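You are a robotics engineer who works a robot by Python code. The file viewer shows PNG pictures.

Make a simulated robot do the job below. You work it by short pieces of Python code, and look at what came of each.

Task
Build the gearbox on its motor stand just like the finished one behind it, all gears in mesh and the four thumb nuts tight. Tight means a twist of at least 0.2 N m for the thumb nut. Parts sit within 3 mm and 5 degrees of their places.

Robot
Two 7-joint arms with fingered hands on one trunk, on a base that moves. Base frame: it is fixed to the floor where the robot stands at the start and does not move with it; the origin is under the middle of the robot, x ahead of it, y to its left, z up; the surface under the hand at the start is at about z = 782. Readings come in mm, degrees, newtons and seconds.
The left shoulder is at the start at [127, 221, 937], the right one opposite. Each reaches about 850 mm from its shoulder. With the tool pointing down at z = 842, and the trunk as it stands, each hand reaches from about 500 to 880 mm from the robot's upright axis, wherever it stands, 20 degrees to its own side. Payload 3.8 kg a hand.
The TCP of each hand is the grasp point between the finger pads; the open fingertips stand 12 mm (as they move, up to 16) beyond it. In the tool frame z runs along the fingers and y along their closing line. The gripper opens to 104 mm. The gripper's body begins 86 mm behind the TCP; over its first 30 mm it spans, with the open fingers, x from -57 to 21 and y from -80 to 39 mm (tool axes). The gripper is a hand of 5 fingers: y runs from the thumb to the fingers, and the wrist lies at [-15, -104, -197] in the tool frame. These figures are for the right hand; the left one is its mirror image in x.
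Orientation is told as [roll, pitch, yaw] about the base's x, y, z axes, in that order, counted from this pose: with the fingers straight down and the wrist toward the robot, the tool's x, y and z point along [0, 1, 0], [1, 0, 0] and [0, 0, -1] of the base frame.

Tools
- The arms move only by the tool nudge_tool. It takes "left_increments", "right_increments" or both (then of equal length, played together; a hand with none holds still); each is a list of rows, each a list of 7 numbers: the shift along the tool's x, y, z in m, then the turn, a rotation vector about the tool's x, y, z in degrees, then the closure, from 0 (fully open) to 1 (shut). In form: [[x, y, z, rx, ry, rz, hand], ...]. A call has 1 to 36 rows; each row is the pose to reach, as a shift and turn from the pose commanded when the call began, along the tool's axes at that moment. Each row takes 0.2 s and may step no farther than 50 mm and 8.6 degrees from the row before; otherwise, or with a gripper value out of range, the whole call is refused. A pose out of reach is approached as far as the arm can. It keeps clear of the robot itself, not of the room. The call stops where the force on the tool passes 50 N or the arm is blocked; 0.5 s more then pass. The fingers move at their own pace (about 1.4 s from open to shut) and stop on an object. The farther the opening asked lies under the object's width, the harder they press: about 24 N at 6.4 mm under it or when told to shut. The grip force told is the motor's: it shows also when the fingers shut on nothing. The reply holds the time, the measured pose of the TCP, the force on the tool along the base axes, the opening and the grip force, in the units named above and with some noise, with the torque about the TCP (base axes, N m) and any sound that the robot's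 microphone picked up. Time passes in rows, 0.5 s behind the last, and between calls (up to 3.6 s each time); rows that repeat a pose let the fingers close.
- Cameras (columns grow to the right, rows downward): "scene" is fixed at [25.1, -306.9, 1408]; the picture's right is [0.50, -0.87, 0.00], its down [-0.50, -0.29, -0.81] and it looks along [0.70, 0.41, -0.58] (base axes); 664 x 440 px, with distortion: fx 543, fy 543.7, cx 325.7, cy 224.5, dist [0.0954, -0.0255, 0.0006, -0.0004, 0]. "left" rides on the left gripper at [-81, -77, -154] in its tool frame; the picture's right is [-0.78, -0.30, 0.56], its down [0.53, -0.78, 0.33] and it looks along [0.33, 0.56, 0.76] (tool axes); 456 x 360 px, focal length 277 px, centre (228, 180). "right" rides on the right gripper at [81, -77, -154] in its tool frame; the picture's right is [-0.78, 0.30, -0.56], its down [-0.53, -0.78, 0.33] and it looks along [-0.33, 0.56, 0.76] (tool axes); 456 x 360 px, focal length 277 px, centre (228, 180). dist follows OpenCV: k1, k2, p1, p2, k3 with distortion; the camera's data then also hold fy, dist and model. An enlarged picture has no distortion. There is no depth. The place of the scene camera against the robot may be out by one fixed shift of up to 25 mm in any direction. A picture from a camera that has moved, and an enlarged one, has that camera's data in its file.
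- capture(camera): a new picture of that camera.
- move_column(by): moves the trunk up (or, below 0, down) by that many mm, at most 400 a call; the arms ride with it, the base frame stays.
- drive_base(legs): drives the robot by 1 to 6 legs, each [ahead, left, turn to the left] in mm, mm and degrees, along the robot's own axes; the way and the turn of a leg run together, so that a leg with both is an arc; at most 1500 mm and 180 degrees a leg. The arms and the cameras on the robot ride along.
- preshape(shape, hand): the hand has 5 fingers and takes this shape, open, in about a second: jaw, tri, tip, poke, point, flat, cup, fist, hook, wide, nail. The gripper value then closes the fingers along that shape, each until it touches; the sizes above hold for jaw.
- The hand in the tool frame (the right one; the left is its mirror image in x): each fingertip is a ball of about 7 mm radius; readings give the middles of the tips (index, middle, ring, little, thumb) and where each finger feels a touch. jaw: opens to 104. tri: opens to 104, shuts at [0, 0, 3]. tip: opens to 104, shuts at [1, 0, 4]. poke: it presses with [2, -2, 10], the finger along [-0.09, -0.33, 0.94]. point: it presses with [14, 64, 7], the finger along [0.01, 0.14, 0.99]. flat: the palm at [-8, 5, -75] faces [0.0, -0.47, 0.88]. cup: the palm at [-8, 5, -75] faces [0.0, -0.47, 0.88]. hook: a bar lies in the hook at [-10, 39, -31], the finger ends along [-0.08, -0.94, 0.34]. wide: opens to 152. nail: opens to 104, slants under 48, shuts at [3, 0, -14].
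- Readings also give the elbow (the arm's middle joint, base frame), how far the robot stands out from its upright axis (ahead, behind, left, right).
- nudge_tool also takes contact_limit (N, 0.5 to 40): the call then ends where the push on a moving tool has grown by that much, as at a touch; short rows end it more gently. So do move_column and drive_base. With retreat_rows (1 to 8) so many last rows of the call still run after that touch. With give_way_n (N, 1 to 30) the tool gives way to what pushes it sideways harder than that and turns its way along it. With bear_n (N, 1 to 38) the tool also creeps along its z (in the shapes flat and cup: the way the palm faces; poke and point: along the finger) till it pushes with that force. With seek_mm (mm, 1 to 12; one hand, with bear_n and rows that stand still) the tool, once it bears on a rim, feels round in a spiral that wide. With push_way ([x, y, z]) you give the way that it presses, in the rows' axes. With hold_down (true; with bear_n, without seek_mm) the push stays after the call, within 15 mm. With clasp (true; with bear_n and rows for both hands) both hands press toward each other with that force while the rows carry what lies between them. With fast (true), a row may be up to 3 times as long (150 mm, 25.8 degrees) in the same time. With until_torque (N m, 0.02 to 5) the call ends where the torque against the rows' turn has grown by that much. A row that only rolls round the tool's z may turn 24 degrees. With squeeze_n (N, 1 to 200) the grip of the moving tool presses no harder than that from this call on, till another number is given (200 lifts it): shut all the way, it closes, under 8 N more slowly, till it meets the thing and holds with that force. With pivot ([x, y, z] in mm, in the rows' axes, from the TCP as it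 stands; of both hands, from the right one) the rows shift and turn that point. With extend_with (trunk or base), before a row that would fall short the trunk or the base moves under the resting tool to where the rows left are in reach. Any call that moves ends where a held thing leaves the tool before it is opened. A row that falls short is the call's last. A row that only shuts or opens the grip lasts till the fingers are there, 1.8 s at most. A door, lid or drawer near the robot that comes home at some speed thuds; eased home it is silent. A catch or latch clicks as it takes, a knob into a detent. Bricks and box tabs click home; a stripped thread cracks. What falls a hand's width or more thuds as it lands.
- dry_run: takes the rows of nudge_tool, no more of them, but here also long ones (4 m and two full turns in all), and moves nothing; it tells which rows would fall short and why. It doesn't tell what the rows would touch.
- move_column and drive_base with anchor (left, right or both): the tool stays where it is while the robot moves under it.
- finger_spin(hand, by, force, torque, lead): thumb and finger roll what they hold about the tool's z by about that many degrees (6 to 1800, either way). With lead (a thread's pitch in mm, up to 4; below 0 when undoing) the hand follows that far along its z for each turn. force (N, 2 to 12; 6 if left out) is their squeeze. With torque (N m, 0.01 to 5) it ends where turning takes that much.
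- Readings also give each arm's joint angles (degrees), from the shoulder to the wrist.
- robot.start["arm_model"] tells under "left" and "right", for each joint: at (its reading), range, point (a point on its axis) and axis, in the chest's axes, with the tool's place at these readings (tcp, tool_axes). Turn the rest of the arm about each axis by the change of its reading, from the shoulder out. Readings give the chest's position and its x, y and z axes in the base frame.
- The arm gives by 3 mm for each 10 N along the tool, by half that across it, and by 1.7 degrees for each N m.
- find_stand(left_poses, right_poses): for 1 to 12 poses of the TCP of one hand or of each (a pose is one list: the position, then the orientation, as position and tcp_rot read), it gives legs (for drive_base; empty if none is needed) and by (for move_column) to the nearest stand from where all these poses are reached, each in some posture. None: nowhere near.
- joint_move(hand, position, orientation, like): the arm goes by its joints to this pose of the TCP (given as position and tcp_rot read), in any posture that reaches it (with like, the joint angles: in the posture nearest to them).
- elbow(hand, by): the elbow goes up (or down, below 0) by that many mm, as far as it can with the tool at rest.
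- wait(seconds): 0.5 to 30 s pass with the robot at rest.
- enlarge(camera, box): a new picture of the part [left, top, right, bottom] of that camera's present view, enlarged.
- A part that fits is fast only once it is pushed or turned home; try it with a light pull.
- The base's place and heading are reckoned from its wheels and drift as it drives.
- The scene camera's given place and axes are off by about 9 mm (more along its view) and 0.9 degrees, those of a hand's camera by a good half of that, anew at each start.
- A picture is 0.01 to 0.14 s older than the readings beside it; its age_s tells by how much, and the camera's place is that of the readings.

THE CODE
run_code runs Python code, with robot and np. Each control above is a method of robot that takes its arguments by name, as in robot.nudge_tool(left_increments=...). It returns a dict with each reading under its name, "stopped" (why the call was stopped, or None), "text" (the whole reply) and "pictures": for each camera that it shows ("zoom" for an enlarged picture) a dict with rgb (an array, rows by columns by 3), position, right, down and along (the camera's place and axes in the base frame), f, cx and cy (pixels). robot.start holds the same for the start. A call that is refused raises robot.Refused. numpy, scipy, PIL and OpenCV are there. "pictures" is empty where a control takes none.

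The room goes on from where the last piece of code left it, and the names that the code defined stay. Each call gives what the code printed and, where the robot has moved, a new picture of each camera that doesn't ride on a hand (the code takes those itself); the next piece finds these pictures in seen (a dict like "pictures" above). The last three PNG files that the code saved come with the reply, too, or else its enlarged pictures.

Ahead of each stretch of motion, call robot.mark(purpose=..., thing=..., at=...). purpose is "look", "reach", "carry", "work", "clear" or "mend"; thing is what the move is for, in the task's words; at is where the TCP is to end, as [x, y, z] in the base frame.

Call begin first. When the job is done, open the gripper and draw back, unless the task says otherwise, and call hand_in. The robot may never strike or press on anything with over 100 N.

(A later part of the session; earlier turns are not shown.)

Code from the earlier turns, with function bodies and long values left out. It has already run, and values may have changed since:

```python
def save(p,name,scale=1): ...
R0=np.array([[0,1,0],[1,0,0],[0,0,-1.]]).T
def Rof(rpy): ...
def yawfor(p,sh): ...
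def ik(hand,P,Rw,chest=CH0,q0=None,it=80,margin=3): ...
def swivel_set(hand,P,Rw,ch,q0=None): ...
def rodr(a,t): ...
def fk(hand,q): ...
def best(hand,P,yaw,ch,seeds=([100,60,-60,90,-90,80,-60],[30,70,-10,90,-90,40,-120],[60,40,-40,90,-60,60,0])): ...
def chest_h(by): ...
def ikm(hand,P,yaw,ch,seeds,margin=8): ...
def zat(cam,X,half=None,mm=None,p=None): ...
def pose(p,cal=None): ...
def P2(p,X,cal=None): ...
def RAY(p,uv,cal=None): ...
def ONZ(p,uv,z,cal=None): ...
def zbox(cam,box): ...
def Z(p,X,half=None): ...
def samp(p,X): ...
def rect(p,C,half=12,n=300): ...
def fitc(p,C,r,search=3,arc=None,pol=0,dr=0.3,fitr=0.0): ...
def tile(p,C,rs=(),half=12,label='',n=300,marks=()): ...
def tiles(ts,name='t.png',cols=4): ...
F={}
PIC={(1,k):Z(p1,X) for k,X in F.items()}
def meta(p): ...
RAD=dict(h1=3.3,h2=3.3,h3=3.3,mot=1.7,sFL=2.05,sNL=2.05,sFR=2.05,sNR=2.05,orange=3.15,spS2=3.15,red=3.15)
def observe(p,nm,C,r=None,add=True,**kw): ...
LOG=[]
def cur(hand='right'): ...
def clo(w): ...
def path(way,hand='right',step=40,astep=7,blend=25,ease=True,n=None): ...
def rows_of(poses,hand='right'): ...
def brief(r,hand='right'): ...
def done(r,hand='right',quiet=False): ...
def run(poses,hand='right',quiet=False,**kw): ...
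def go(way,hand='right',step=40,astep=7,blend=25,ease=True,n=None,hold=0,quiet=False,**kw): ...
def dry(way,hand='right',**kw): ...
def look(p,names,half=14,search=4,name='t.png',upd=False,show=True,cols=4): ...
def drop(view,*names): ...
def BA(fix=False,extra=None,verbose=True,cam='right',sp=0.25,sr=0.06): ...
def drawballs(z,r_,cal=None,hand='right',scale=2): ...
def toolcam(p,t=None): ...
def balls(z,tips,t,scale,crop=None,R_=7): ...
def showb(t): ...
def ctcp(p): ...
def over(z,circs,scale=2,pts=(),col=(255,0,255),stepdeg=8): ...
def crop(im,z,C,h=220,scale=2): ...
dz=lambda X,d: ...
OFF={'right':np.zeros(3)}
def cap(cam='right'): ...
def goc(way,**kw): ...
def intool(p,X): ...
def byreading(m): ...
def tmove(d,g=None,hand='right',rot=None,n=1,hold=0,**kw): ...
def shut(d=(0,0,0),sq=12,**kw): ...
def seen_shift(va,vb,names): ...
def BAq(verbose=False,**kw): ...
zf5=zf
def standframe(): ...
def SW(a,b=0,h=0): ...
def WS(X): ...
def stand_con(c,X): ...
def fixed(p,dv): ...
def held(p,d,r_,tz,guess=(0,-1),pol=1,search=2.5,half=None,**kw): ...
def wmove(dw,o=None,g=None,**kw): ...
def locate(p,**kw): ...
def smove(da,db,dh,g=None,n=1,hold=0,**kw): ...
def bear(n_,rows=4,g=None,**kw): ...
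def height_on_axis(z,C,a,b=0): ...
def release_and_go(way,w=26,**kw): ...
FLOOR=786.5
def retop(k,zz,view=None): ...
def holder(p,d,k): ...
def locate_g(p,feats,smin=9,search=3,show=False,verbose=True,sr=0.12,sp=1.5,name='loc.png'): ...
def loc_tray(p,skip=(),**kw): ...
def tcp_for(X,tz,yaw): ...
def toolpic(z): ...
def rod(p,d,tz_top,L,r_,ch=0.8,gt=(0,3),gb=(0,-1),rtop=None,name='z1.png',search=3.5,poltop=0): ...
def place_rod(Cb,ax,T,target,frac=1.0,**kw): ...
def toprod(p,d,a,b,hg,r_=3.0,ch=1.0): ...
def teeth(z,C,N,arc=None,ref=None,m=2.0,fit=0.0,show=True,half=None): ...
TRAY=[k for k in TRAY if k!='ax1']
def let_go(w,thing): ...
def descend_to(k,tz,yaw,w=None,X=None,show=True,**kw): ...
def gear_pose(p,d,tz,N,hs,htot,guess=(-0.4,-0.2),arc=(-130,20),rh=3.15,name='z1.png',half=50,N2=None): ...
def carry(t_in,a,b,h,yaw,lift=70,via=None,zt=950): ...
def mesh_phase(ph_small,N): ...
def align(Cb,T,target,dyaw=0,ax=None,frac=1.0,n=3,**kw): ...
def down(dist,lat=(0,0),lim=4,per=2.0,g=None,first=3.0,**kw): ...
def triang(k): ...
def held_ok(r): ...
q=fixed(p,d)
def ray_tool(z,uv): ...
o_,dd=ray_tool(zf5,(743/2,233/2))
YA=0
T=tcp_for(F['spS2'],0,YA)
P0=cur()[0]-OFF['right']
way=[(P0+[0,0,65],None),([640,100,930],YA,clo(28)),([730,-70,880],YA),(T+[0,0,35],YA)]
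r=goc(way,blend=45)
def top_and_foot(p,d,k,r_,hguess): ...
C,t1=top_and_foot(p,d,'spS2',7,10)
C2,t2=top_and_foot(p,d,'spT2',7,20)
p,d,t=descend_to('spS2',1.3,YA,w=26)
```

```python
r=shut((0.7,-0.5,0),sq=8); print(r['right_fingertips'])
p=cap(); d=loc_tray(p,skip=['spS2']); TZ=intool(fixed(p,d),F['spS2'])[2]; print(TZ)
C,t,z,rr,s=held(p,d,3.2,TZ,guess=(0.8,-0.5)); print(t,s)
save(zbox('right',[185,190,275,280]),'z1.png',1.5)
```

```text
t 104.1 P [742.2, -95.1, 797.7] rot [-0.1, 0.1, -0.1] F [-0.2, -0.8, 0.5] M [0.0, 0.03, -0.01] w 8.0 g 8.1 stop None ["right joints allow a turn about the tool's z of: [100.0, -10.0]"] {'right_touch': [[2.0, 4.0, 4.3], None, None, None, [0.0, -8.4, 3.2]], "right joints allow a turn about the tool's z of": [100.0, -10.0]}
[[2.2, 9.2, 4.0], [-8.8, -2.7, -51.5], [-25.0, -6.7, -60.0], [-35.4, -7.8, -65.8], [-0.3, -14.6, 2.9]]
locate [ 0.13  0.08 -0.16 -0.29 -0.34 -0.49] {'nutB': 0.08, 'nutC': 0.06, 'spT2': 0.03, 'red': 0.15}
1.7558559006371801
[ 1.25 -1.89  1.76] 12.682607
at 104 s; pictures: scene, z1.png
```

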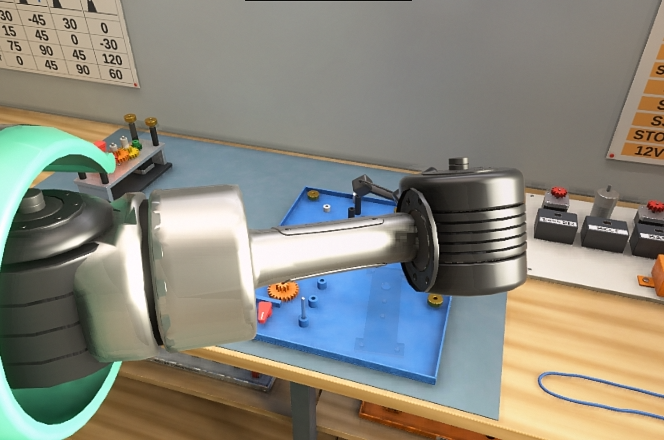

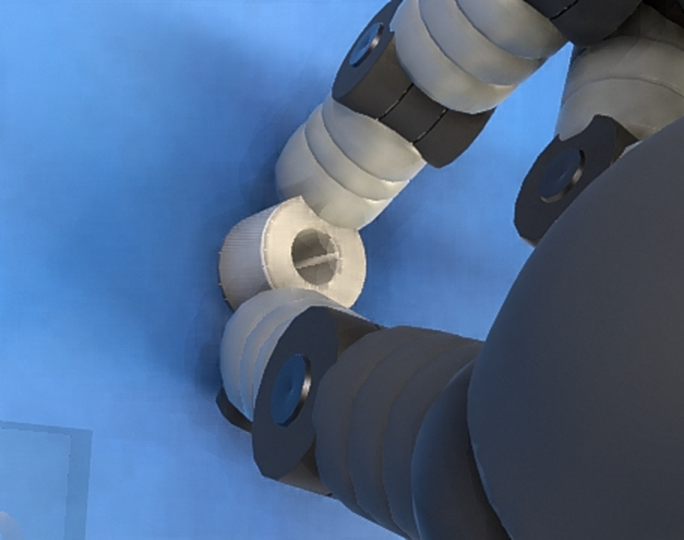

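```python
def tube(p,d,tz,L,ro,rh,guess,gb=None,arc=(-95,15),name='z1.png',search=2.5,sb=1.5,ch=0.3):
    q=fixed(p,d); T,Rt=ctcp(q); X=T+Rt@np.array([guess[0],guess[1],tz]); z=fixed(Z(p,X),d)
    Ct,rr,s=fitc(z,X,rh,search=search,pol=1)
    tt=Rt.T@(Ct-T); gb=tt[:2] if gb is None else gb
    Xb=T+Rt@np.array([gb[0],gb[1],tz+L-ch]); zb=fixed(Z(p,Xb),d); Cb,_,s2=fitc(zb,Xb,ro,search=sb,arc=arc)
    ax=(Ct-Cb)/np.linalg.norm(Ct-Cb); tb=Rt.T@(Cb-T)
    tiles([tile(z,Ct,[rh,ro],half=ro+4,label='top %.0f'%s),tile(zb,Cb,[ro],half=ro+4,label='bottom %.0f'%s2)],name)
    print('tool top',tt,'bottom',tb,'| stand top',WS(Ct),'bottom',WS(Cb),'lean',np.degrees((WS(Ct)-WS(Cb))[:2]/L))
    INH.update(top=tt,bot=tb)
    return Ct,Cb-ax*ch,ax,T
INH={}
TRAY.remove('spS2')
robot.mark(purpose="carry",thing="short spacer onto the second axle",at=SW(-14.4,1.9,14).tolist())
r=carry([1.25,-1.9,TZ+9.6],-13.17,0,45.4+10,17.5,lift=90,zt=940)
p=cap(); d=locate(p,names=('sFL','sNL','sFR','sNR','h3'),show=True)
Ct,Cb,ax,T=tube(p,d,TZ,9.6,7,3.2,(1.25,-1.5)); save(zbox('right',[170,190,290,300]),'z2.png',1.5)
```

```text
t 108.4 P [492.8, 380.7, 914.4] rot [0.2, -0.1, 17.8] F [0.6, 0.9, -0.7] M [-0.03, 0.01, -0.01] w 8.1 g 7.9 stop None ["right joints allow a turn about the tool's z of: [110.0, -60.0]"] {'right_touch': [[1.4, 4.4, 4.0], None, None, None, [0.2, -8.0, 2.5]], "right joints allow a turn about the tool's z of": [110.0, -60.0]}
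locate [ 0.01  0.1   0.08  1.13 -1.15  0.45] {'sFL': 0.04, 'sNL': 0.03, 'sNR': 0.03, 'h3': 0.04}
tool top [ 0.92 -1.89  1.76] bottom [ 1.11 -2.17 11.06] | stand top [-14.96  -1.14  67.29] bottom [-14.74  -1.42  57.99] lean [-1.29  1.7 ]
at 108 s; pictures: scene, loc.png, z1.png, z2.png
```

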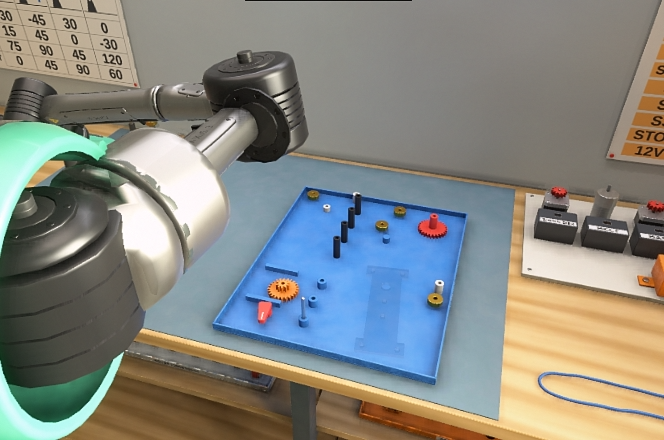

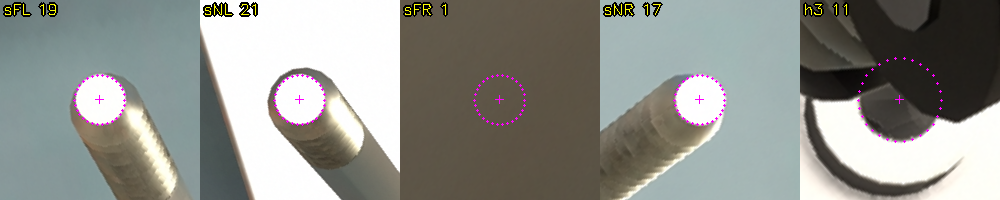

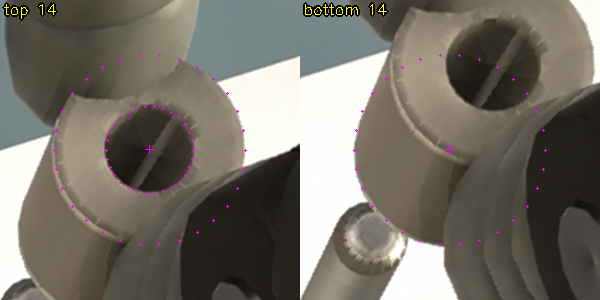

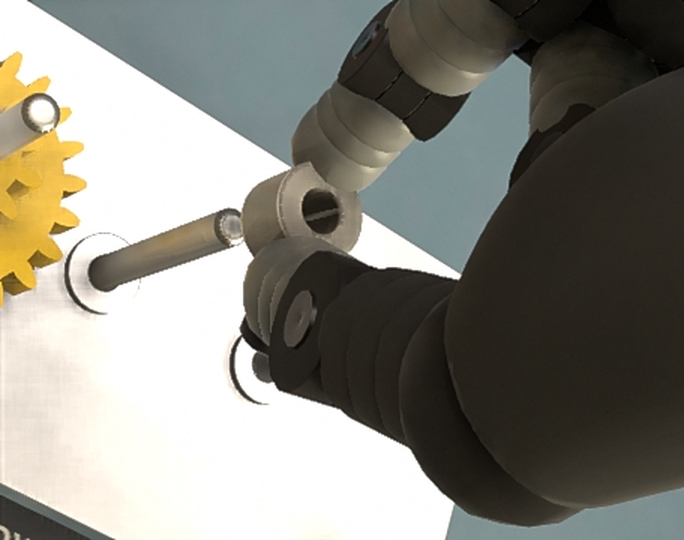

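```python
STUDS=('sFL','sNL','sFR','sNR')
def servo(meas,Cb,a,b,h,tol=0.5,tries=2,names=STUDS):
    e=np.array([a,b,h])-WS(Cb); smove(e[0],e[1],e[2],n=3 if abs(e[2])>5 else 1)
    for i in range(tries+1):
        p=cap(); d=locate(p,names=names); out=meas(p,d); e=np.array([a,b,h])-WS(out[1])
        if np.linalg.norm(e[:2])<tol or i==tries or np.linalg.norm(e[:2])>3.5: break
        smove(0.85*e[0],0.85*e[1],0)
    print('left',e); return p,d,out,e
m=lambda p,d: tube(p,d,TZ,9.6,7,3.2,INH['top'][:2],gb=INH['bot'][:2],search=1,sb=0.75)
p,d,out,e=servo(m,Cb,-13.17,0,47.8)
if np.linalg.norm(e[:2])<0.8:
    r=down(WS(out[1])[2]-6,(0.7*e[0],0.7*e[1]),lim=2.5,per=3,first=5,squeeze_n=5)
    p=cap(); d=locate(p,names=STUDS); print('tcp',WS(ctcp(fixed(p,d))[0])); t1=toprod(p,d,-13.17,0,45.3)
save(zbox('right',[170,180,300,300]),'z2.png',1.5)
```

```text
t 109.4 P [492.7, 384.3, 903.9] rot [0.2, -0.1, 17.8] F [-0.3, -0.6, -0.9] M [0.03, -0.03, -0.01] w 8.1 g 7.9 stop None ["right joints allow a turn about the tool's z of: [110.0, -60.0]"] {'right_touch': [[0.9, 5.2, 4.4], None, None, None, [-0.1, -8.0, 2.7]], "right joints allow a turn about the tool's z of": [110.0, -60.0]}
locate [-0.11  0.05  0.05  0.94 -0.37  1.09] {'sFL': 0.03, 'sNL': 0.04, 'sNR': 0.01}
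tool top [ 0.93 -1.87  1.76] bottom [ 1.02 -1.95 11.06] | stand top [-12.79  -0.17  56.83] bottom [-12.67  -0.27  47.53] lean [-0.69  0.57]
t 109.7 P [492.6, 384.2, 904.0] rot [0.2, -0.1, 17.8] F [0.1, -0.3, 1.0] M [0.0, 0.04, 0.01] w 8.1 g 8.0 stop None ["right joints allow a turn about the tool's z of: [110.0, -60.0]"] {'right_touch': [[0.4, 5.1, 4.5], None, None, None, [0.6, -8.1, 3.3]], "right joints allow a turn about the tool's z of": [110.0, -60.0]}
locate [-0.12  0.06  0.04  0.93 -0.43  1.03] {'sFL': 0.03, 'sNL': 0.04, 'sNR': 0.01}
tool top [ 0.96 -1.88  1.76] bottom [ 1.03 -1.93 11.06] | stand top [-12.83  -0.32  56.88] bottom [-12.73  -0.37  47.58] lean [-0.62  0.35]
t 110.1 P [494.6, 383.3, 902.6] rot [0.2, -0.2, 17.8] F [-0.1, 0.3, 0.1] M [-0.03, 0.03, 0.01] w 8.1 g 8.3 stop None ["right joints allow a turn about the tool's z of: [110.0, -60.0]"] {'right_touch': [[1.4, 4.0, 4.3], None, None, None, [0.3, -7.6, 3.8]], "right joints allow a turn about the tool's z of": [110.0, -60.0]}
locate [-0.07  0.05  0.05  0.97 -0.5   0.83] {'sFL': 0.02, 'sNL': 0.03, 'sNR': 0.0}
tool top [ 0.94 -1.91  1.76] bottom [ 1.01 -1.92 11.06] | stand top [-13.75   0.14  56.54] bottom [-13.66   0.12  47.24] lean [-0.55  0.15]
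left [ 0.49 -0.12  0.86]
t 114.2 P [494.2, 384.8, 861.7] rot [0.2, -0.1, 17.8] F [0.3, -0.1, -0.5] M [-0.01, 0.02, 0.0] w 8.7 g 4.8 stop None ["right joints allow a turn about the tool's z of: [100.0, -60.0]", 'heard: pop'] {'right_touch': [[1.6, 4.9, 3.6], None, None, None, [-0.1, -9.8, 2.9]], "right joints allow a turn about the tool's z of": [100.0, -60.0]}
locate [-0.17  0.03 -0.06 -0.2  -0.16  0.71] {'sFL': 0.07, 'sNL': 0.06, 'sNR': 0.02}
tcp [-13.     3.01  16.88]
top on axis [-11.02   2.16  44.41] 13.7
at 114 s; pictures: scene, z1.png, z2.png
```

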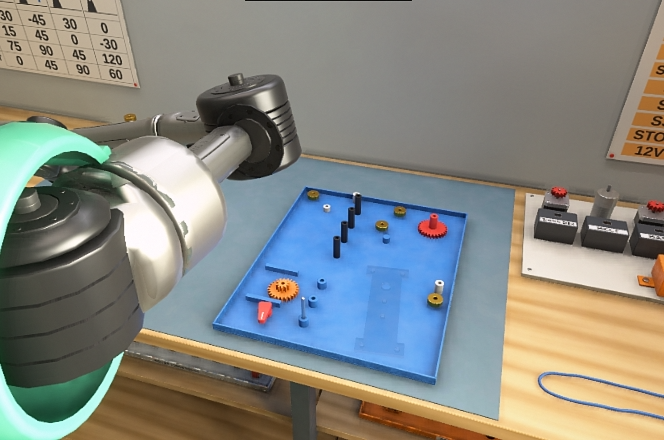

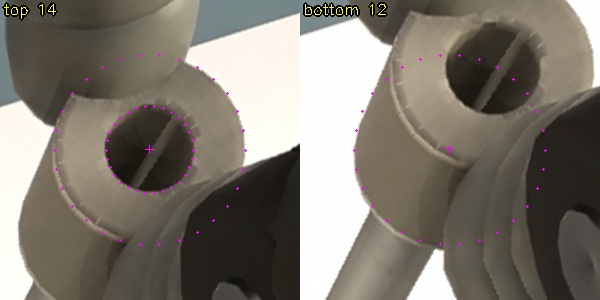

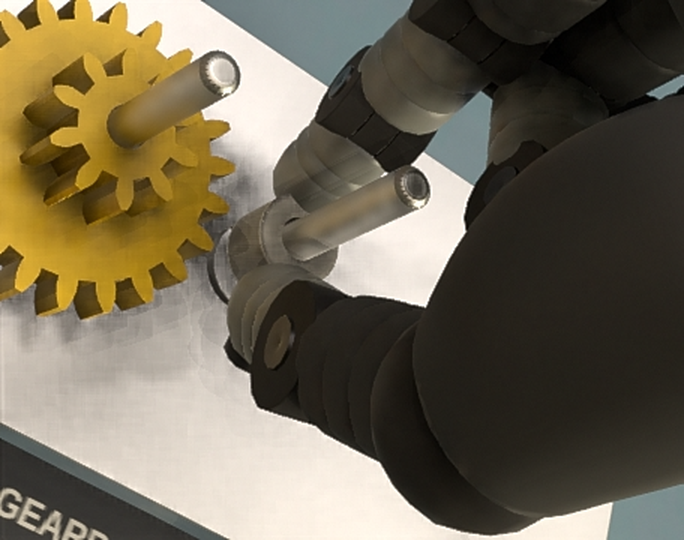

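```python
let_go(24,"short spacer")
zo=PIC['orange']; pho,co,to=teeth(zo,F['orange'],10,fit=0.4); phO,cO,tO=teeth(zo,F['orange']-[0,0,11],24,fit=0.8); print(pho,co-F['orange'],phO,cO-F['orange']); tiles([to,tO],'z1.png')
r=smove(0,0,50,n=3)
p=cap(); d=locate(p,names=STUDS+('h3',))
z=fixed(Z(p,SW(20.83,0,12),half=45),d); phY,cY,tY=teeth(z,SW(20.83,0,8),22,fit=0.6,arc=(-130,20)); phy,cy,ty=teeth(z,SW(20.83,0,19),10,fit=0.6,arc=(-130,60)); print(phY,WS(cY),phy,WS(cy))
print('orange needs',mesh_phase(phy,24))
t1=toprod(p,d,20.83,0,45.3)
def axle_top(p,d,a,b,search=4):
    z=fixed(Z(p,SW(a,b,45)),d); C,_,s=fitc(z,SW(a,b,44.4),3.0,search=search,arc=(80,280)); print('axle top',WS(C),round(s,1)); return WS(C),tile(z,C,[3],half=8)
A2,t2=axle_top(p,d,-13.17,0)
save(zbox('right',[130,195,270,325]),'z2.png',2)
```

```text
t 115.7 P [494.3, 384.9, 861.7] rot [0.2, -0.1, 17.8] F [-0.3, 0.2, 0.1] M [0.01, 0.04, -0.02] w 25.4 g 0.1 stop None ["right joints allow a turn about the tool's z of: [100.0, -60.0]"] {'right_mean force': [-0.12, -0.07, -0.05], "right joints allow a turn about the tool's z of": [100.0, -60.0]}
24.75 [0. 0. 0.] 14.0625 [  0.   0. -11.]
t 116.7 P [493.4, 383.7, 911.8] rot [0.3, -0.2, 17.8] F [-0.3, -0.4, -0.5] M [-0.01, 0.0, 0.02] w 24.7 g 0.1 stop None ["right joints allow a turn about the tool's z of: [110.0, -60.0]"] {"right joints allow a turn about the tool's z of": [110.0, -60.0]}
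locate [-0.01  0.01  0.1   0.87 -0.04  0.8 ] {'sFL': 0.02, 'sNL': 0.03, 'sNR': 0.01}
15.34090909090909 [20.95 -0.38  8.  ] 4.5 [21.08 -0.13 19.  ]
orange needs 7.916666666666671
top on axis [20.86  0.02 45.41] 14.2
axle top [-11.34   1.61  44.4 ] 15.4
at 117 s; pictures: scene, z1.png, z2.png
```

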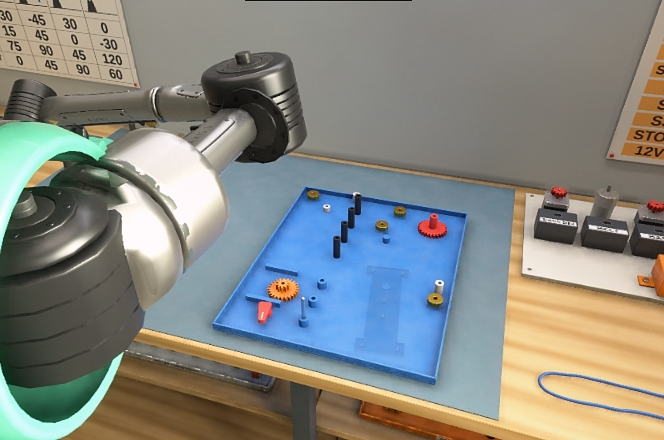

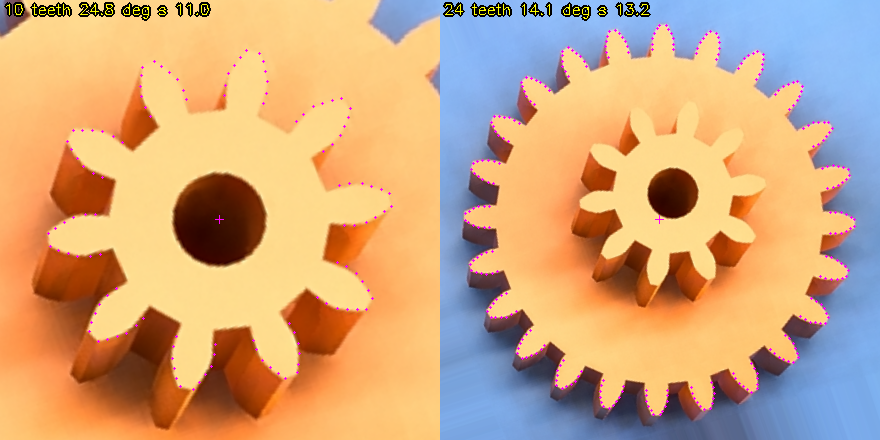

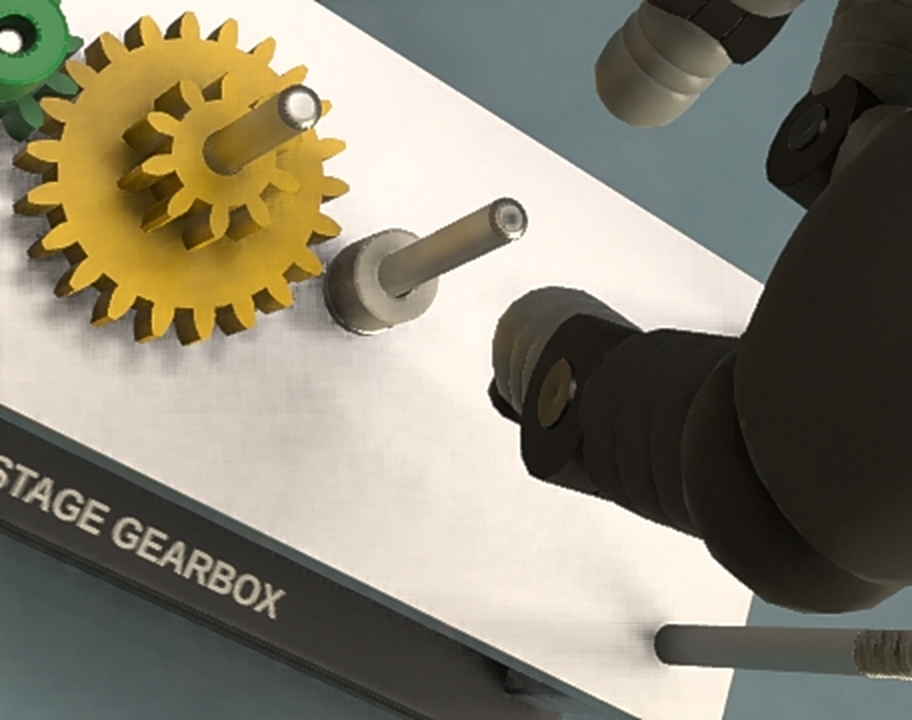

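```python
robot.mark(purpose="mend",thing="second axle (lift and press home again)",at=SW(-12.3,0.5,38).tolist())
def pinch_axle(Ab,h=35,tries=3):
    """bring the open pinch round an axle that passes (a,b) at height h"""
    Xa=SW(Ab[0],Ab[1],h); want=np.array([0.65,0.8,3.3])
    p=cap(); d=locate(p,names=STUDS,verbose=False); t=intool(fixed(p,d),Xa)
    tmove(t-want,g=clo(18),n=3 if abs(t[2])>12 else 1)
    for i in range(tries):
        p=cap(); d=locate(p,names=STUDS,verbose=False); t=intool(fixed(p,d),Xa); e=t-want; print('axle in tool',t)
        if abs(e[0])<0.4 and abs(e[1])<1.0: return True,p,d
        if i<tries-1: tmove((0.8*e[0],0.8*e[1],0))
    return abs(e[0])<0.6,p,d
Ab=np.array([-13.17,0])+(A2[:2]-[-13.17,0])*39/48.4
ok,p,d=pinch_axle(Ab)
if ok:
    r=shut(sq=10); p=cap(); d=locate(p,names=STUDS); print('tcp',WS(ctcp(fixed(p,d))[0])); A2,t2=axle_top(p,d,-13.17,0)
save(zbox('right',[170,180,300,300]),'z2.png',1.5)
```

```text
t 117.8 P [492.7, 385.0, 883.2] rot [0.2, -0.1, 17.8] F [-0.8, 0.4, -0.1] M [-0.01, -0.02, -0.01] w 17.2 g 0.1 stop None ["right joints allow a turn about the tool's z of: [100.0, -60.0]"] {"right joints allow a turn about the tool's z of": [100.0, -60.0]}
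axle in tool [ 0.4  -0.35  3.55]
t 118.1 P [492.5, 385.1, 883.3] rot [0.2, -0.1, 17.8] F [-0.3, 0.5, -0.3] M [0.04, 0.0, -0.02] w 15.2 g 0.1 stop None ["right joints allow a turn about the tool's z of: [100.0, -60.0]"] {"right joints allow a turn about the tool's z of": [100.0, -60.0]}
axle in tool [ 0.34 -0.23  3.61]
t 118.5 P [492.4, 384.8, 881.8] rot [0.2, -0.2, 17.8] F [0.1, 0.6, 0.5] M [-0.04, -0.02, -0.01] w 15.2 g 0.0 stop None ["right joints allow a turn about the tool's z of: [100.0, -60.0]"] {"right joints allow a turn about the tool's z of": [100.0, -60.0]}
axle in tool [0.3  0.43 3.34]
t 119.8 P [491.6, 384.7, 883.1] rot [0.2, -0.2, 17.8] F [0.1, 0.3, 0.9] M [-0.02, -0.01, -0.01] w 0.2 g 9.9 stop None ["right joints allow a turn about the tool's z of: [100.0, -60.0]"] {'right_mean force': [0.03, -0.21, 0.3], 'right_touch': [[2.1, 2.6, 3.6], None, None, None, [0.8, -2.5, 3.8]], "right joints allow a turn about the tool's z of": [100.0, -60.0]}
locate [-0.08  0.03 -0.02  0.62 -0.56  0.17] {'sFL': 0.05, 'sNL': 0.05, 'sNR': 0.01}
tcp [-12.24   0.46  39.06]
axle top [-11.54   0.98  44.4 ] 11.9
at 120 s; pictures: scene, z2.png
```

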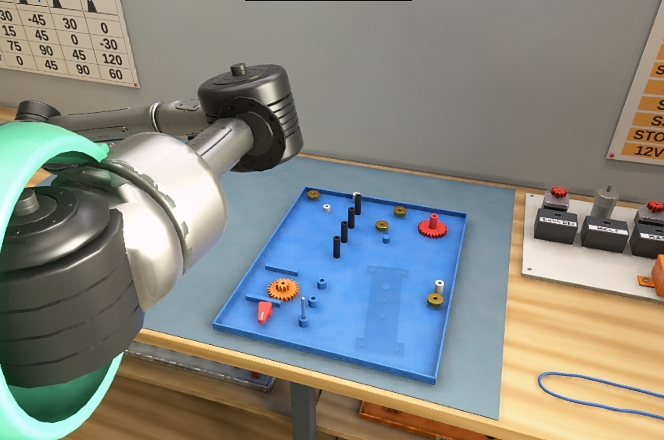

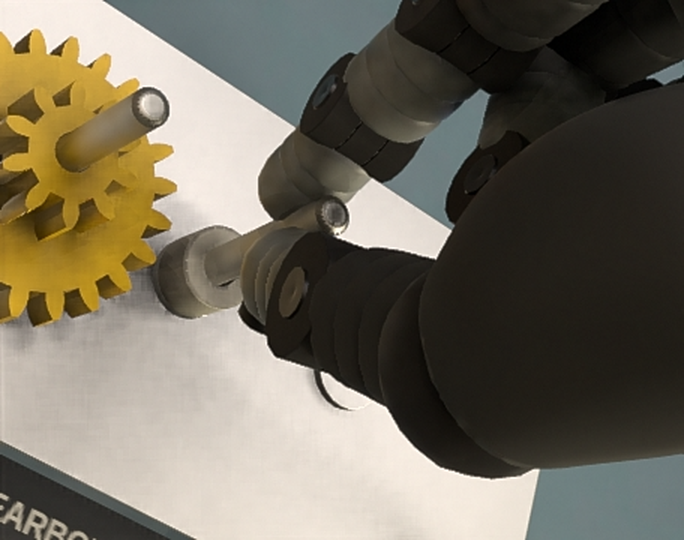

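```python
r=down(6,(-1.2,-0.7),lim=4.5,per=1.2)
if 'snap' not in r['text']:
    r=smove(0,0,9,n=2)
    r=down(13,(0,0),lim=4.5,per=1.5)
p=cap(); d=locate(p,names=STUDS); print('tcp',WS(ctcp(fixed(p,d))[0])); A2,t2=axle_top(p,d,-13.17,0)
save(zbox('right',[170,180,300,300]),'z2.png',1.5)
```

```text
t 121.5 P [491.2, 382.3, 882.6] rot [0.2, -0.2, 17.8] F [0.7, -0.8, 2.4] M [-0.01, -0.03, -0.03] w 0.2 g 9.8 stop stopped in row 6 (right hand): the force on the tool changed by as much as was asked; the commanded pose now lies on the row's line, as far along as the tool got ["right joints allow a turn about the tool's z of: [100.0, -60.0]", 'heard: snap', "stopped in row 6 (right hand): the force on the tool changed by as much as was asked; the commanded pose now lies on the row's line, as far along as the tool got"] {'right_touch': [[1.9, 3.9, 3.8], None, None, None, [-0.1, -3.7, 3.0]], "right joints allow a turn about the tool's z of": [100.0, -60.0]}
locate [-0.07  0.04 -0.    0.79  0.15  0.57] {'sFL': 0.02, 'sNL': 0.02, 'sNR': 0.01}
tcp [-13.67  -0.09  37.61]
axle top [-13.04  -0.07  44.4 ] 13.2
at 122 s; pictures: scene, z2.png
```

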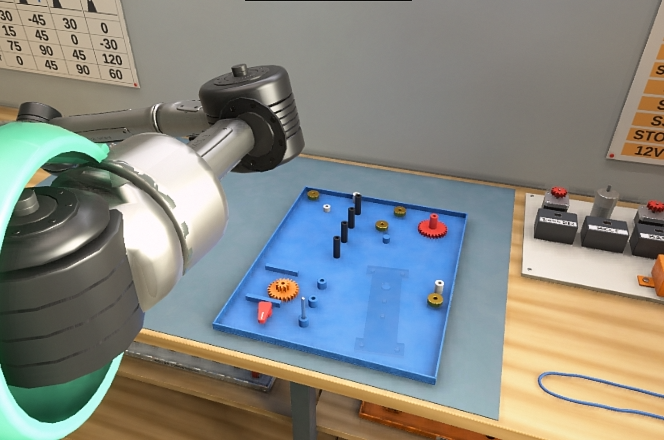

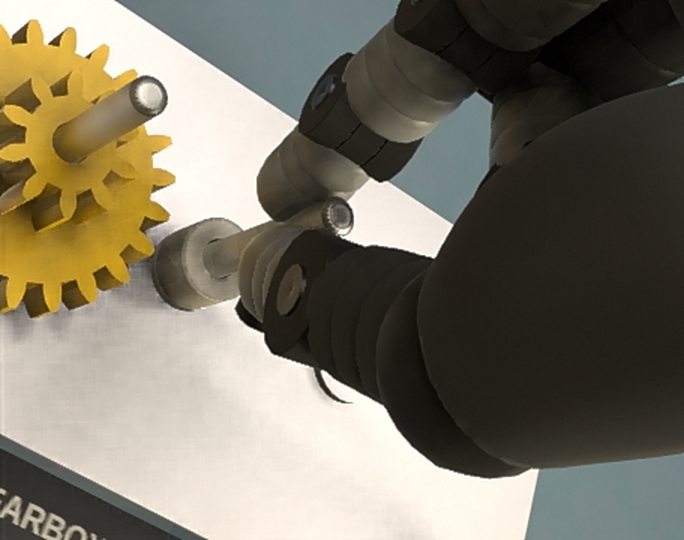

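```python
let_go(22,"second axle")
YA=6.2; PINCH=np.array([0.6,-1.0,0])
T=tcp_for(F['orange'],0.9,YA)
robot.mark(purpose="reach",thing="orange gear",at=T.tolist())
P0=cur()[0]-OFF['right']; way=[(P0+[0,0,55],None),([560,170,925],YA,clo(36)),(T+[0,0,60],YA),(T+[0,0,22],YA)]
dry(way+[(T,YA)],blend=40)
r=goc(way,blend=40)
p=cap(); TRAY.append('ax3') if 'ax3' not in TRAY else None; d=loc_tray(p); q=fixed(p,d); print(intool(q,F['orange'])); print(r['right_joint angles'])
if 'pop' not in LOG[-2]['text']:
    p,d,t=descend_to('orange',0.9,YA)
```

```text
t 123.2 P [491.8, 383.2, 881.6] rot [0.2, -0.2, 17.8] F [0.4, 0.4, 1.1] M [0.01, 0.05, 0.0] w 19.2 g 0.1 stop None ["right joints allow a turn about the tool's z of: [100.0, -60.0]"] {'right_mean force': [-0.11, -0.08, 0.84], "right joints allow a turn about the tool's z of": [100.0, -60.0]}
every row is in reach
right fingertips at the last pose, as now bent (base frame): [[580.0, 86.0, 802.0], [559.0, 76.0, 855.0], [559.0, 59.0, 864.0], [558.0, 47.0, 870.0], [544.0, 82.0, 804.0]]
t 126.3 P [559.9, 81.4, 828.2] rot [-0.1, 0.1, 6.2] F [-0.1, -0.7, -1.4] M [-0.01, -0.01, -0.01] w 32.1 g 0.1 stop None ["right joints allow a turn about the tool's z of: [300.0, -50.0]"] {"right joints allow a turn about the tool's z of": [300.0, -50.0]}
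locate [ 0.03  0.06  0.05 -0.29  0.83 -0.2 ] {'nutB': 0.04, 'nutC': 0.04, 'spS1': 0.04, 'spT1': 0.06, 'sl2': 0.02, 'sl3': 0.09, 'orange': 0.08, 'red': 0.97, 'ax3': 0.09}
[ 0.31  1.96 23.29]
[89.1, 75.3, -109.4, 122.7, -146.7, 63.0, -90.7]
t 127.5 P [563.3, 81.3, 805.6] rot [-0.1, 0.0, 6.2] F [-0.1, 0.6, -0.3] M [0.01, 0.01, -0.03] w 32.1 g 0.1 stop None ["right joints allow a turn about the tool's z of: [300.0, -40.0]"] {"right joints allow a turn about the tool's z of": [300.0, -40.0]}
locate [ 0.12  0.03 -0.08 -0.49  0.55 -0.15] {'nutB': 0.11, 'nutC': 0.06, 'spS1': 0.04, 'spT1': 0.1, 'sl2': 0.06, 'sl3': 0.01, 'orange': 0.02, 'red': 1.09}
orange in tool [ 0.78 -1.01  1.47]
at 128 s; pictures: scene, z1.png
```

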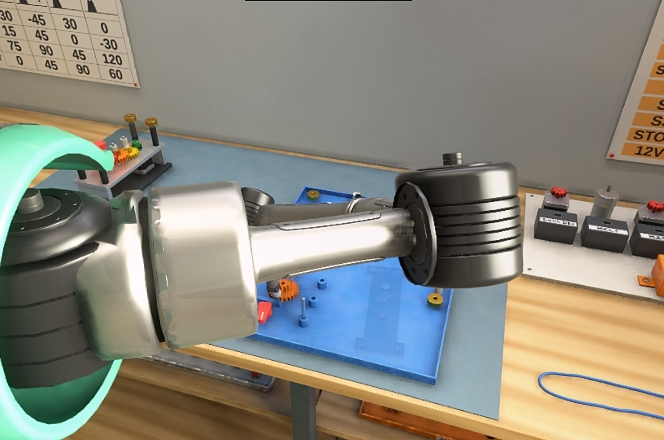

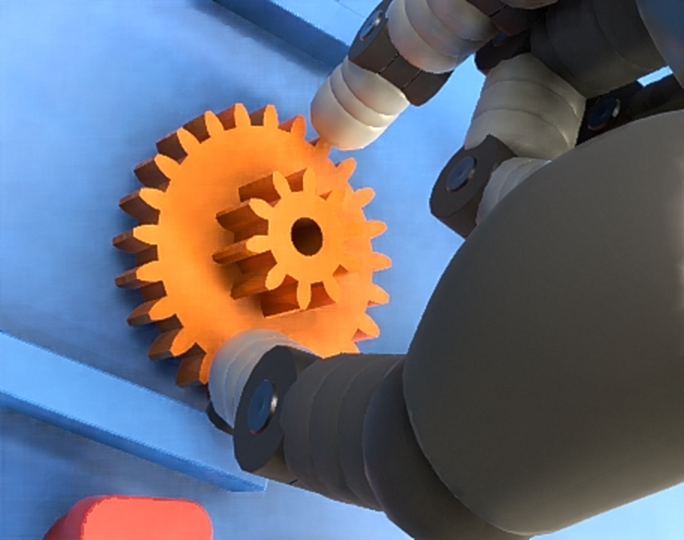

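```python
r=shut(sq=3); print(r['right_fingertips'])
p=cap(); d=loc_tray(p,skip=['orange','red']); TZ=intool(fixed(p,d),F['orange'])[2]; print('tz',TZ)
g1=gear_pose(p,d,TZ,24,11,19,guess=(0.7,-1.5),name='z0.png',half=54)
if held_ok(r):
    TRAY.remove('orange')
    robot.mark(purpose="carry",thing="orange gear onto the second axle",at=SW(-13.8,1.5,60).tolist())
    tt=intool(fixed(p,d),g1[0])
    r=carry([tt[0],tt[1],TZ+19],-13.17,0,45.4+14,15,lift=70,zt=940)
    p=cap(); d=locate(p,names=STUDS+('h3',),show=True)
    Ct,Cb,ax,T,ph=gear_pose(p,d,TZ,24,11,19,guess=tt[:2],half=54)
    z=fixed(Z(p,SW(20.83,0,15)),d); phy,cy,ty=teeth(z,SW(20.83,0,19),10,fit=0.4,arc=(-130,60)); print(phy,WS(cy),'need',mesh_phase(phy,24),'have',ph); save(ty,'z2.png')
```

```text
t 128.6 P [563.4, 81.0, 805.5] rot [-0.1, 0.0, 6.2] F [0.2, 1.0, -0.3] M [-0.02, -0.02, 0.01] w 15.0 g 3.1 stop None ["right joints allow a turn about the tool's z of: [300.0, -40.0]"] {'right_mean force': [-0.05, 0.01, 0.25], 'right_touch': [[-0.2, 9.5, 5.6], None, None, None, [-1.7, -12.4, 3.6]], "right joints allow a turn about the tool's z of": [300.0, -40.0]}
[[-0.1, 14.9, 4.9], [-7.7, -3.4, -49.7], [-24.7, -6.6, -58.5], [-35.9, -8.7, -63.9], [0.1, -18.8, 3.4]]
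locate [ 0.13  0.01 -0.09 -0.39  0.56 -0.  ] {'nutB': 0.1, 'nutC': 0.01, 'spS1': 0.07, 'spT1': 0.06, 'sl2': 0.07, 'sl3': 0.01}
tz 1.2827722740260858
tool top [ 0.22 -1.83  1.29] wheel [ 0.41 -1.81 12.28] phase 14.69 | stand top [-322.2   -24.08  -40.24] bottom [-321.9   -24.06  -59.24] lean [-0.9  -0.07] yaw 6.76
t 131.7 P [494.7, 383.6, 924.7] rot [-0.1, -0.3, 14.9] F [-0.7, -0.1, -0.7] M [0.0, -0.02, -0.02] w 14.3 g 3.1 stop None ["right joints allow a turn about the tool's z of: [100.0, -60.0]"] {'right_touch': [[-0.9, 10.4, 5.6], None, None, None, [-0.6, -13.0, 2.8]], "right joints allow a turn about the tool's z of": [100.0, -60.0]}
locate [-0.03  0.02  0.1   1.43  0.1  -0.76] {'sFL': 0.03, 'sNL': 0.02, 'sNR': 0.02}
tool top [ 0.27 -1.49  1.28] wheel [ 0.27 -1.49 12.28] phase 7.19 | stand top [-13.9    1.16  78.37] bottom [-13.93   1.2   59.37] lean [ 0.09 -0.11] yaw 15.33
4.5 [21.08 -0.13 19.  ] need 7.916666666666671 have 7.1875
at 132 s; pictures: scene, loc.png, z1.png, z2.png
```

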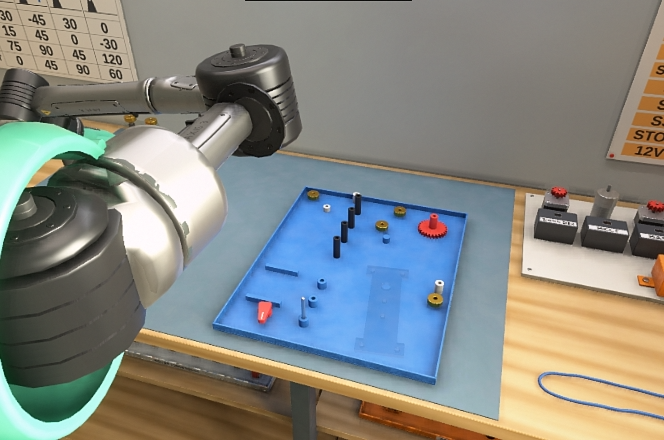

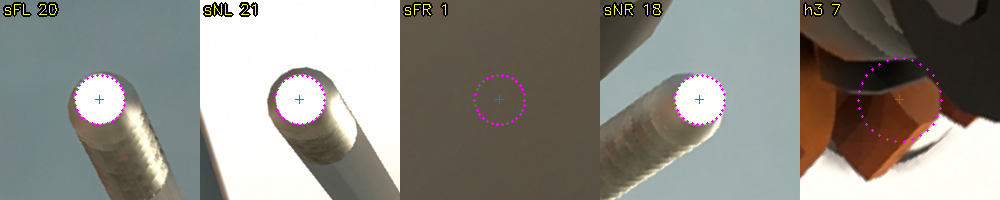

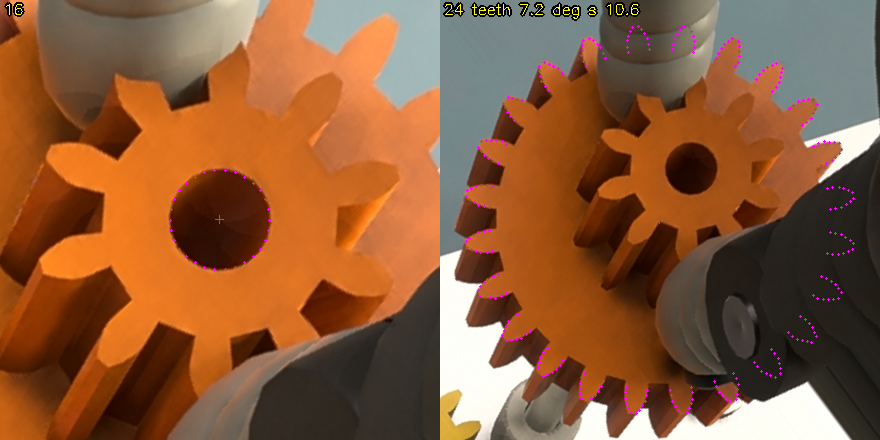

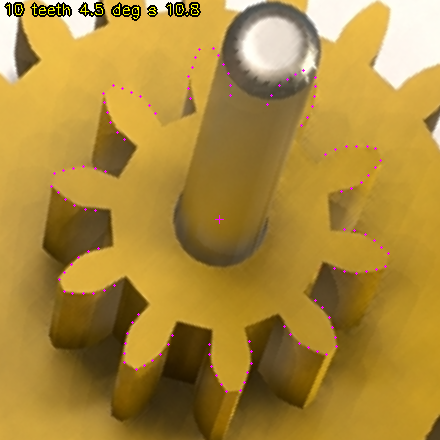

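```python
r=align(Cb,T,SW(-13.17,0,47.6),0.7)
def servo2(meas,a,b,tol=0.45,tries=2,names=STUDS):
    for i in range(tries+1):
        p=cap(); d=locate(p,names=names); out=meas(p,d); e=np.array([a,b,0])-WS(out[1])
        if np.linalg.norm(e[:2])<tol or i==tries or np.linalg.norm(e[:2])>3.5: break
        smove(0.8*e[0],0.8*e[1],0)
    print('left',e); return p,d,out,e
m=lambda p,d: gear_pose(p,d,TZ,24,11,19,guess=(0.3,-1.5),half=54)
p,d,out,e=servo2(m,-13.17,0)
if np.linalg.norm(e[:2])<0.7:
    r=down(WS(out[1])[2]-40.5,(0,0),lim=2,per=1.2)
    p=cap(); d=locate(p,names=STUDS); out=m(p,d)
save(zbox('right',[150,165,310,305]),'z2.png',1.5)
```

```text
t 132.7 P [492.7, 384.7, 913.6] rot [-0.1, -0.5, 15.3] F [0.6, 0.4, -0.6] M [0.05, 0.03, 0.01] w 14.3 g 2.9 stop None ["right joints allow a turn about the tool's z of: [100.0, -60.0]"] {'right_touch': [[0.2, 9.6, 4.8], None, None, None, [0.7, -13.8, 3.2]], "right joints allow a turn about the tool's z of": [100.0, -60.0]}
locate [0.   0.01 0.04 1.53 0.54 0.44] {'sFL': 0.02, 'sNL': 0.02, 'sNR': 0.01}
tool top [ 0.24 -1.5   1.28] wheel [ 0.24 -1.5  12.28] phase 7.50 | stand top [-12.94  -0.09  67.19] bottom [-12.95  -0.05  48.19] lean [ 0.03 -0.11] yaw 15.83
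left [ -0.22   0.05 -48.19]
t 134.4 P [494.4, 383.1, 905.9] rot [-0.1, -0.5, 15.3] F [-0.4, -0.1, -0.2] M [0.07, 0.0, 0.03] w 14.4 g 3.0 stop None ["right joints allow a turn about the tool's z of: [100.0, -60.0]"] {'right_touch': [[-0.3, 9.6, 4.7], None, None, None, [0.2, -12.3, 2.4]], "right joints allow a turn about the tool's z of": [100.0, -60.0]}
locate [-0.02  0.01  0.06  0.51 -0.08  0.47] {'sFL': 0.01, 'sNL': 0.01, 'sNR': 0.01}
tool top [ 0.21 -1.55  1.28] wheel [ 0.21 -1.55 12.28] phase 7.50 | stand top [-13.49   0.43  59.42] bottom [-13.53   0.51  40.42] lean [ 0.14 -0.24] yaw 15.83
at 134 s; pictures: scene, z1.png, z2.png
```

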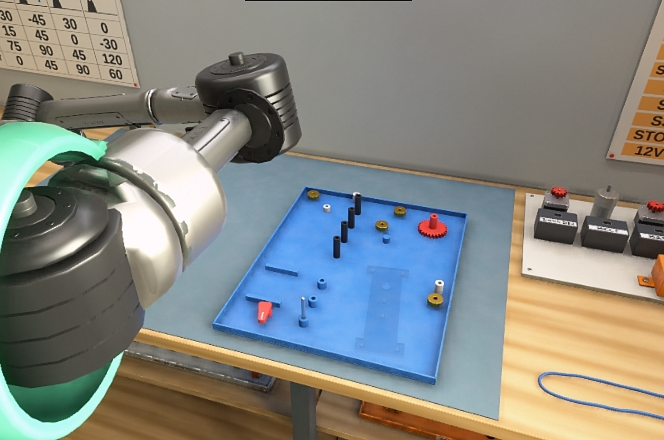

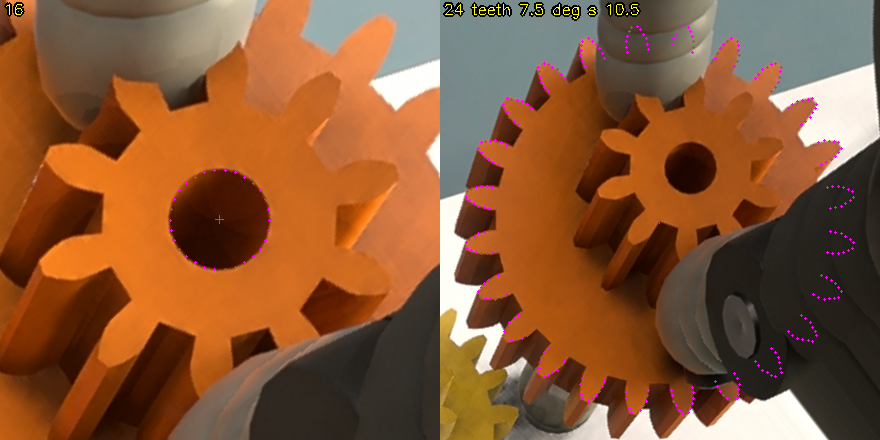

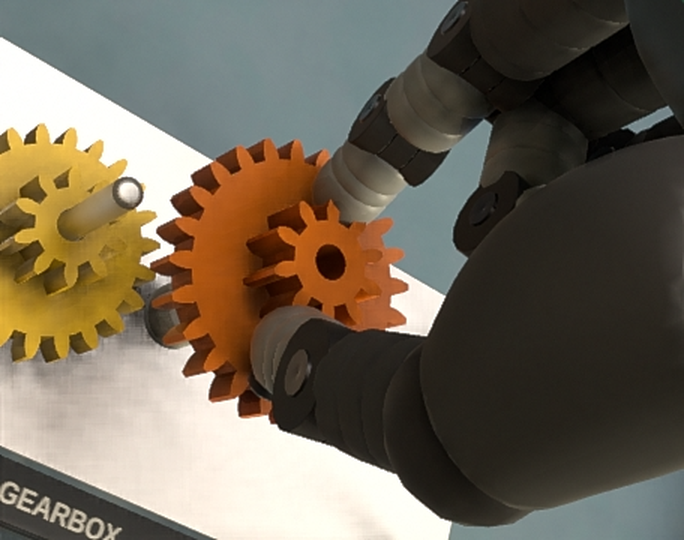

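```python
let_go(32,"orange gear")
p=cap(); d=locate(p,names=STUDS); 
A2,t2=axle_top(p,d,-13.17,0)
z=fixed(Z(p,SW(-13.17,0,20),half=52),d); phO,cO,tO=teeth(z,SW(-13.17,0,17.6),24,fit=1.0,arc=(-130,60)); print(phO,WS(cO))
save(tO,'z1.png'); save(zbox('right',[130,175,290,325]),'z2.png',2)
```

```text
t 135.9 P [494.5, 383.3, 905.9] rot [-0.1, -0.5, 15.3] F [0.2, 0.8, 0.0] M [0.01, -0.01, 0.01] w 29.6 g 0.0 stop None ["right joints allow a turn about the tool's z of: [100.0, -60.0]"] {'right_mean force': [-0.07, -0.1, -0.09], "right joints allow a turn about the tool's z of": [100.0, -60.0]}
locate [-0.01  0.    0.07  0.46 -0.14  0.65] {'sFL': 0.02, 'sNL': 0.02, 'sNR': 0.01}
axle top [-12.94   0.05  44.4 ] 11.9
9.6875 [-13.29   0.38  17.6 ]
at 136 s; pictures: scene, z1.png, z2.png
```

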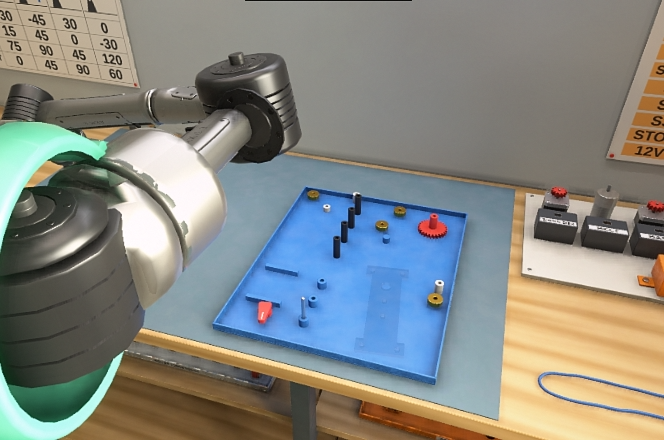

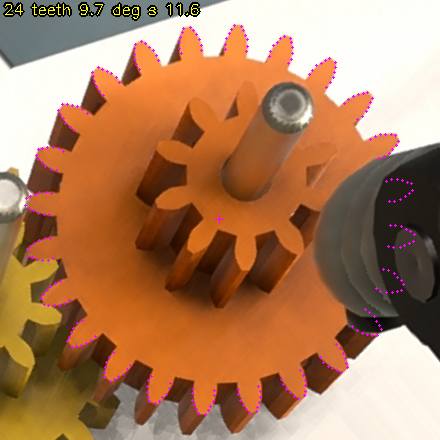

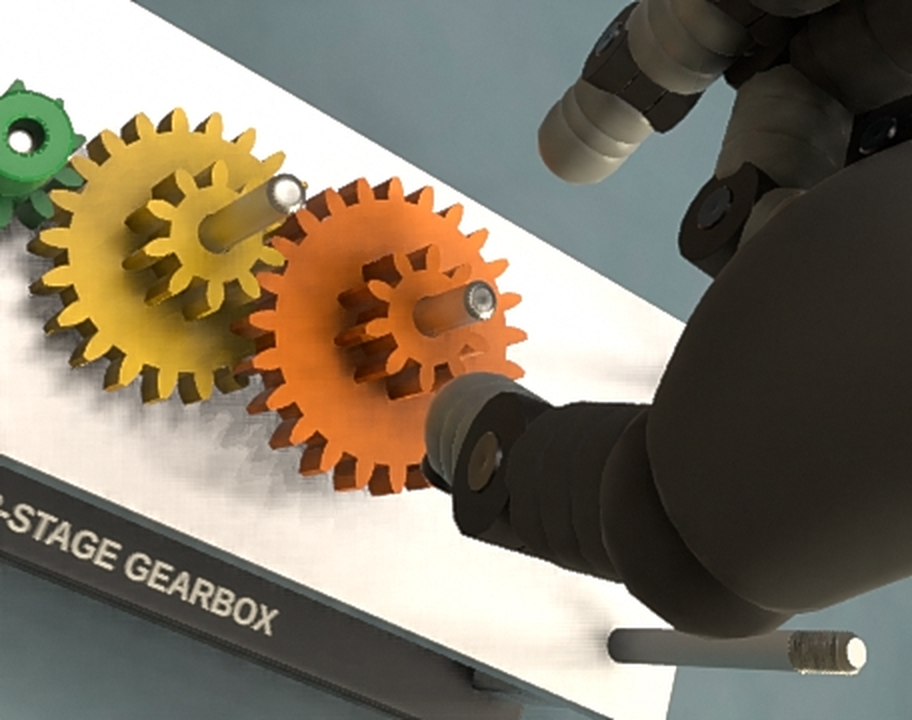

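```python
PINCH=np.array([0.35,0.5,0])
P0=cur()[0]-OFF['right']
for YA in (-25,-40):
    T=tcp_for(F['ax3'],-20,YA); way=[(P0+[0,0,35],None),([540,130,925],YA,clo(20)),(T+[0,0,45],YA)]
    print(YA); dry(way+[(T,YA)],blend=40)
ch=(np.array(r['chest position']) if 'chest position' in r else None,np.array(r['chest axes']).T)
for YA in (-25,-40):
  for zz in (820,880): print(YA,zz,ik('right',[518,16,zz],Rof([0,0,YA]),ch,[92,84,-106,129,-142,74,-84],margin=0))
```

```text
-25
every row is in reach
right fingertips at the last pose, as now bent (base frame): [[538.0, 7.0, 814.0], [510.0, 10.0, 867.0], [500.0, -3.0, 875.0], [495.0, -13.0, 881.0], [495.0, 27.0, 816.0]]
-40
every row is in reach
right fingertips at the last pose, as now bent (base frame): [[535.0, 2.0, 814.0], [508.0, 13.0, 867.0], [496.0, 2.0, 875.0], [488.0, -6.0, 881.0], [498.0, 32.0, 816.0]]
-25 820 (array([  86.07,   78.81, -110.5 ,  129.99, -147.53,   83.34,  -62.51]), np.float64(0.3041069735149196))
-25 880 (array([  92.04,   83.24, -105.54,  135.25, -140.08,   88.86,  -68.79]), np.float64(0.15865748508912728))
-40 820 (array([  85.8 ,   73.05, -108.65,  126.28, -140.06,   92.3 ,  -49.74]), np.float64(0.08605595969027668))
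-40 880 (array([  91.8 ,   76.98, -104.21,  131.37, -133.8 ,   98.21,  -54.82]), np.float64(0.030852915129733694))
at 136 s; pictures: scene
```

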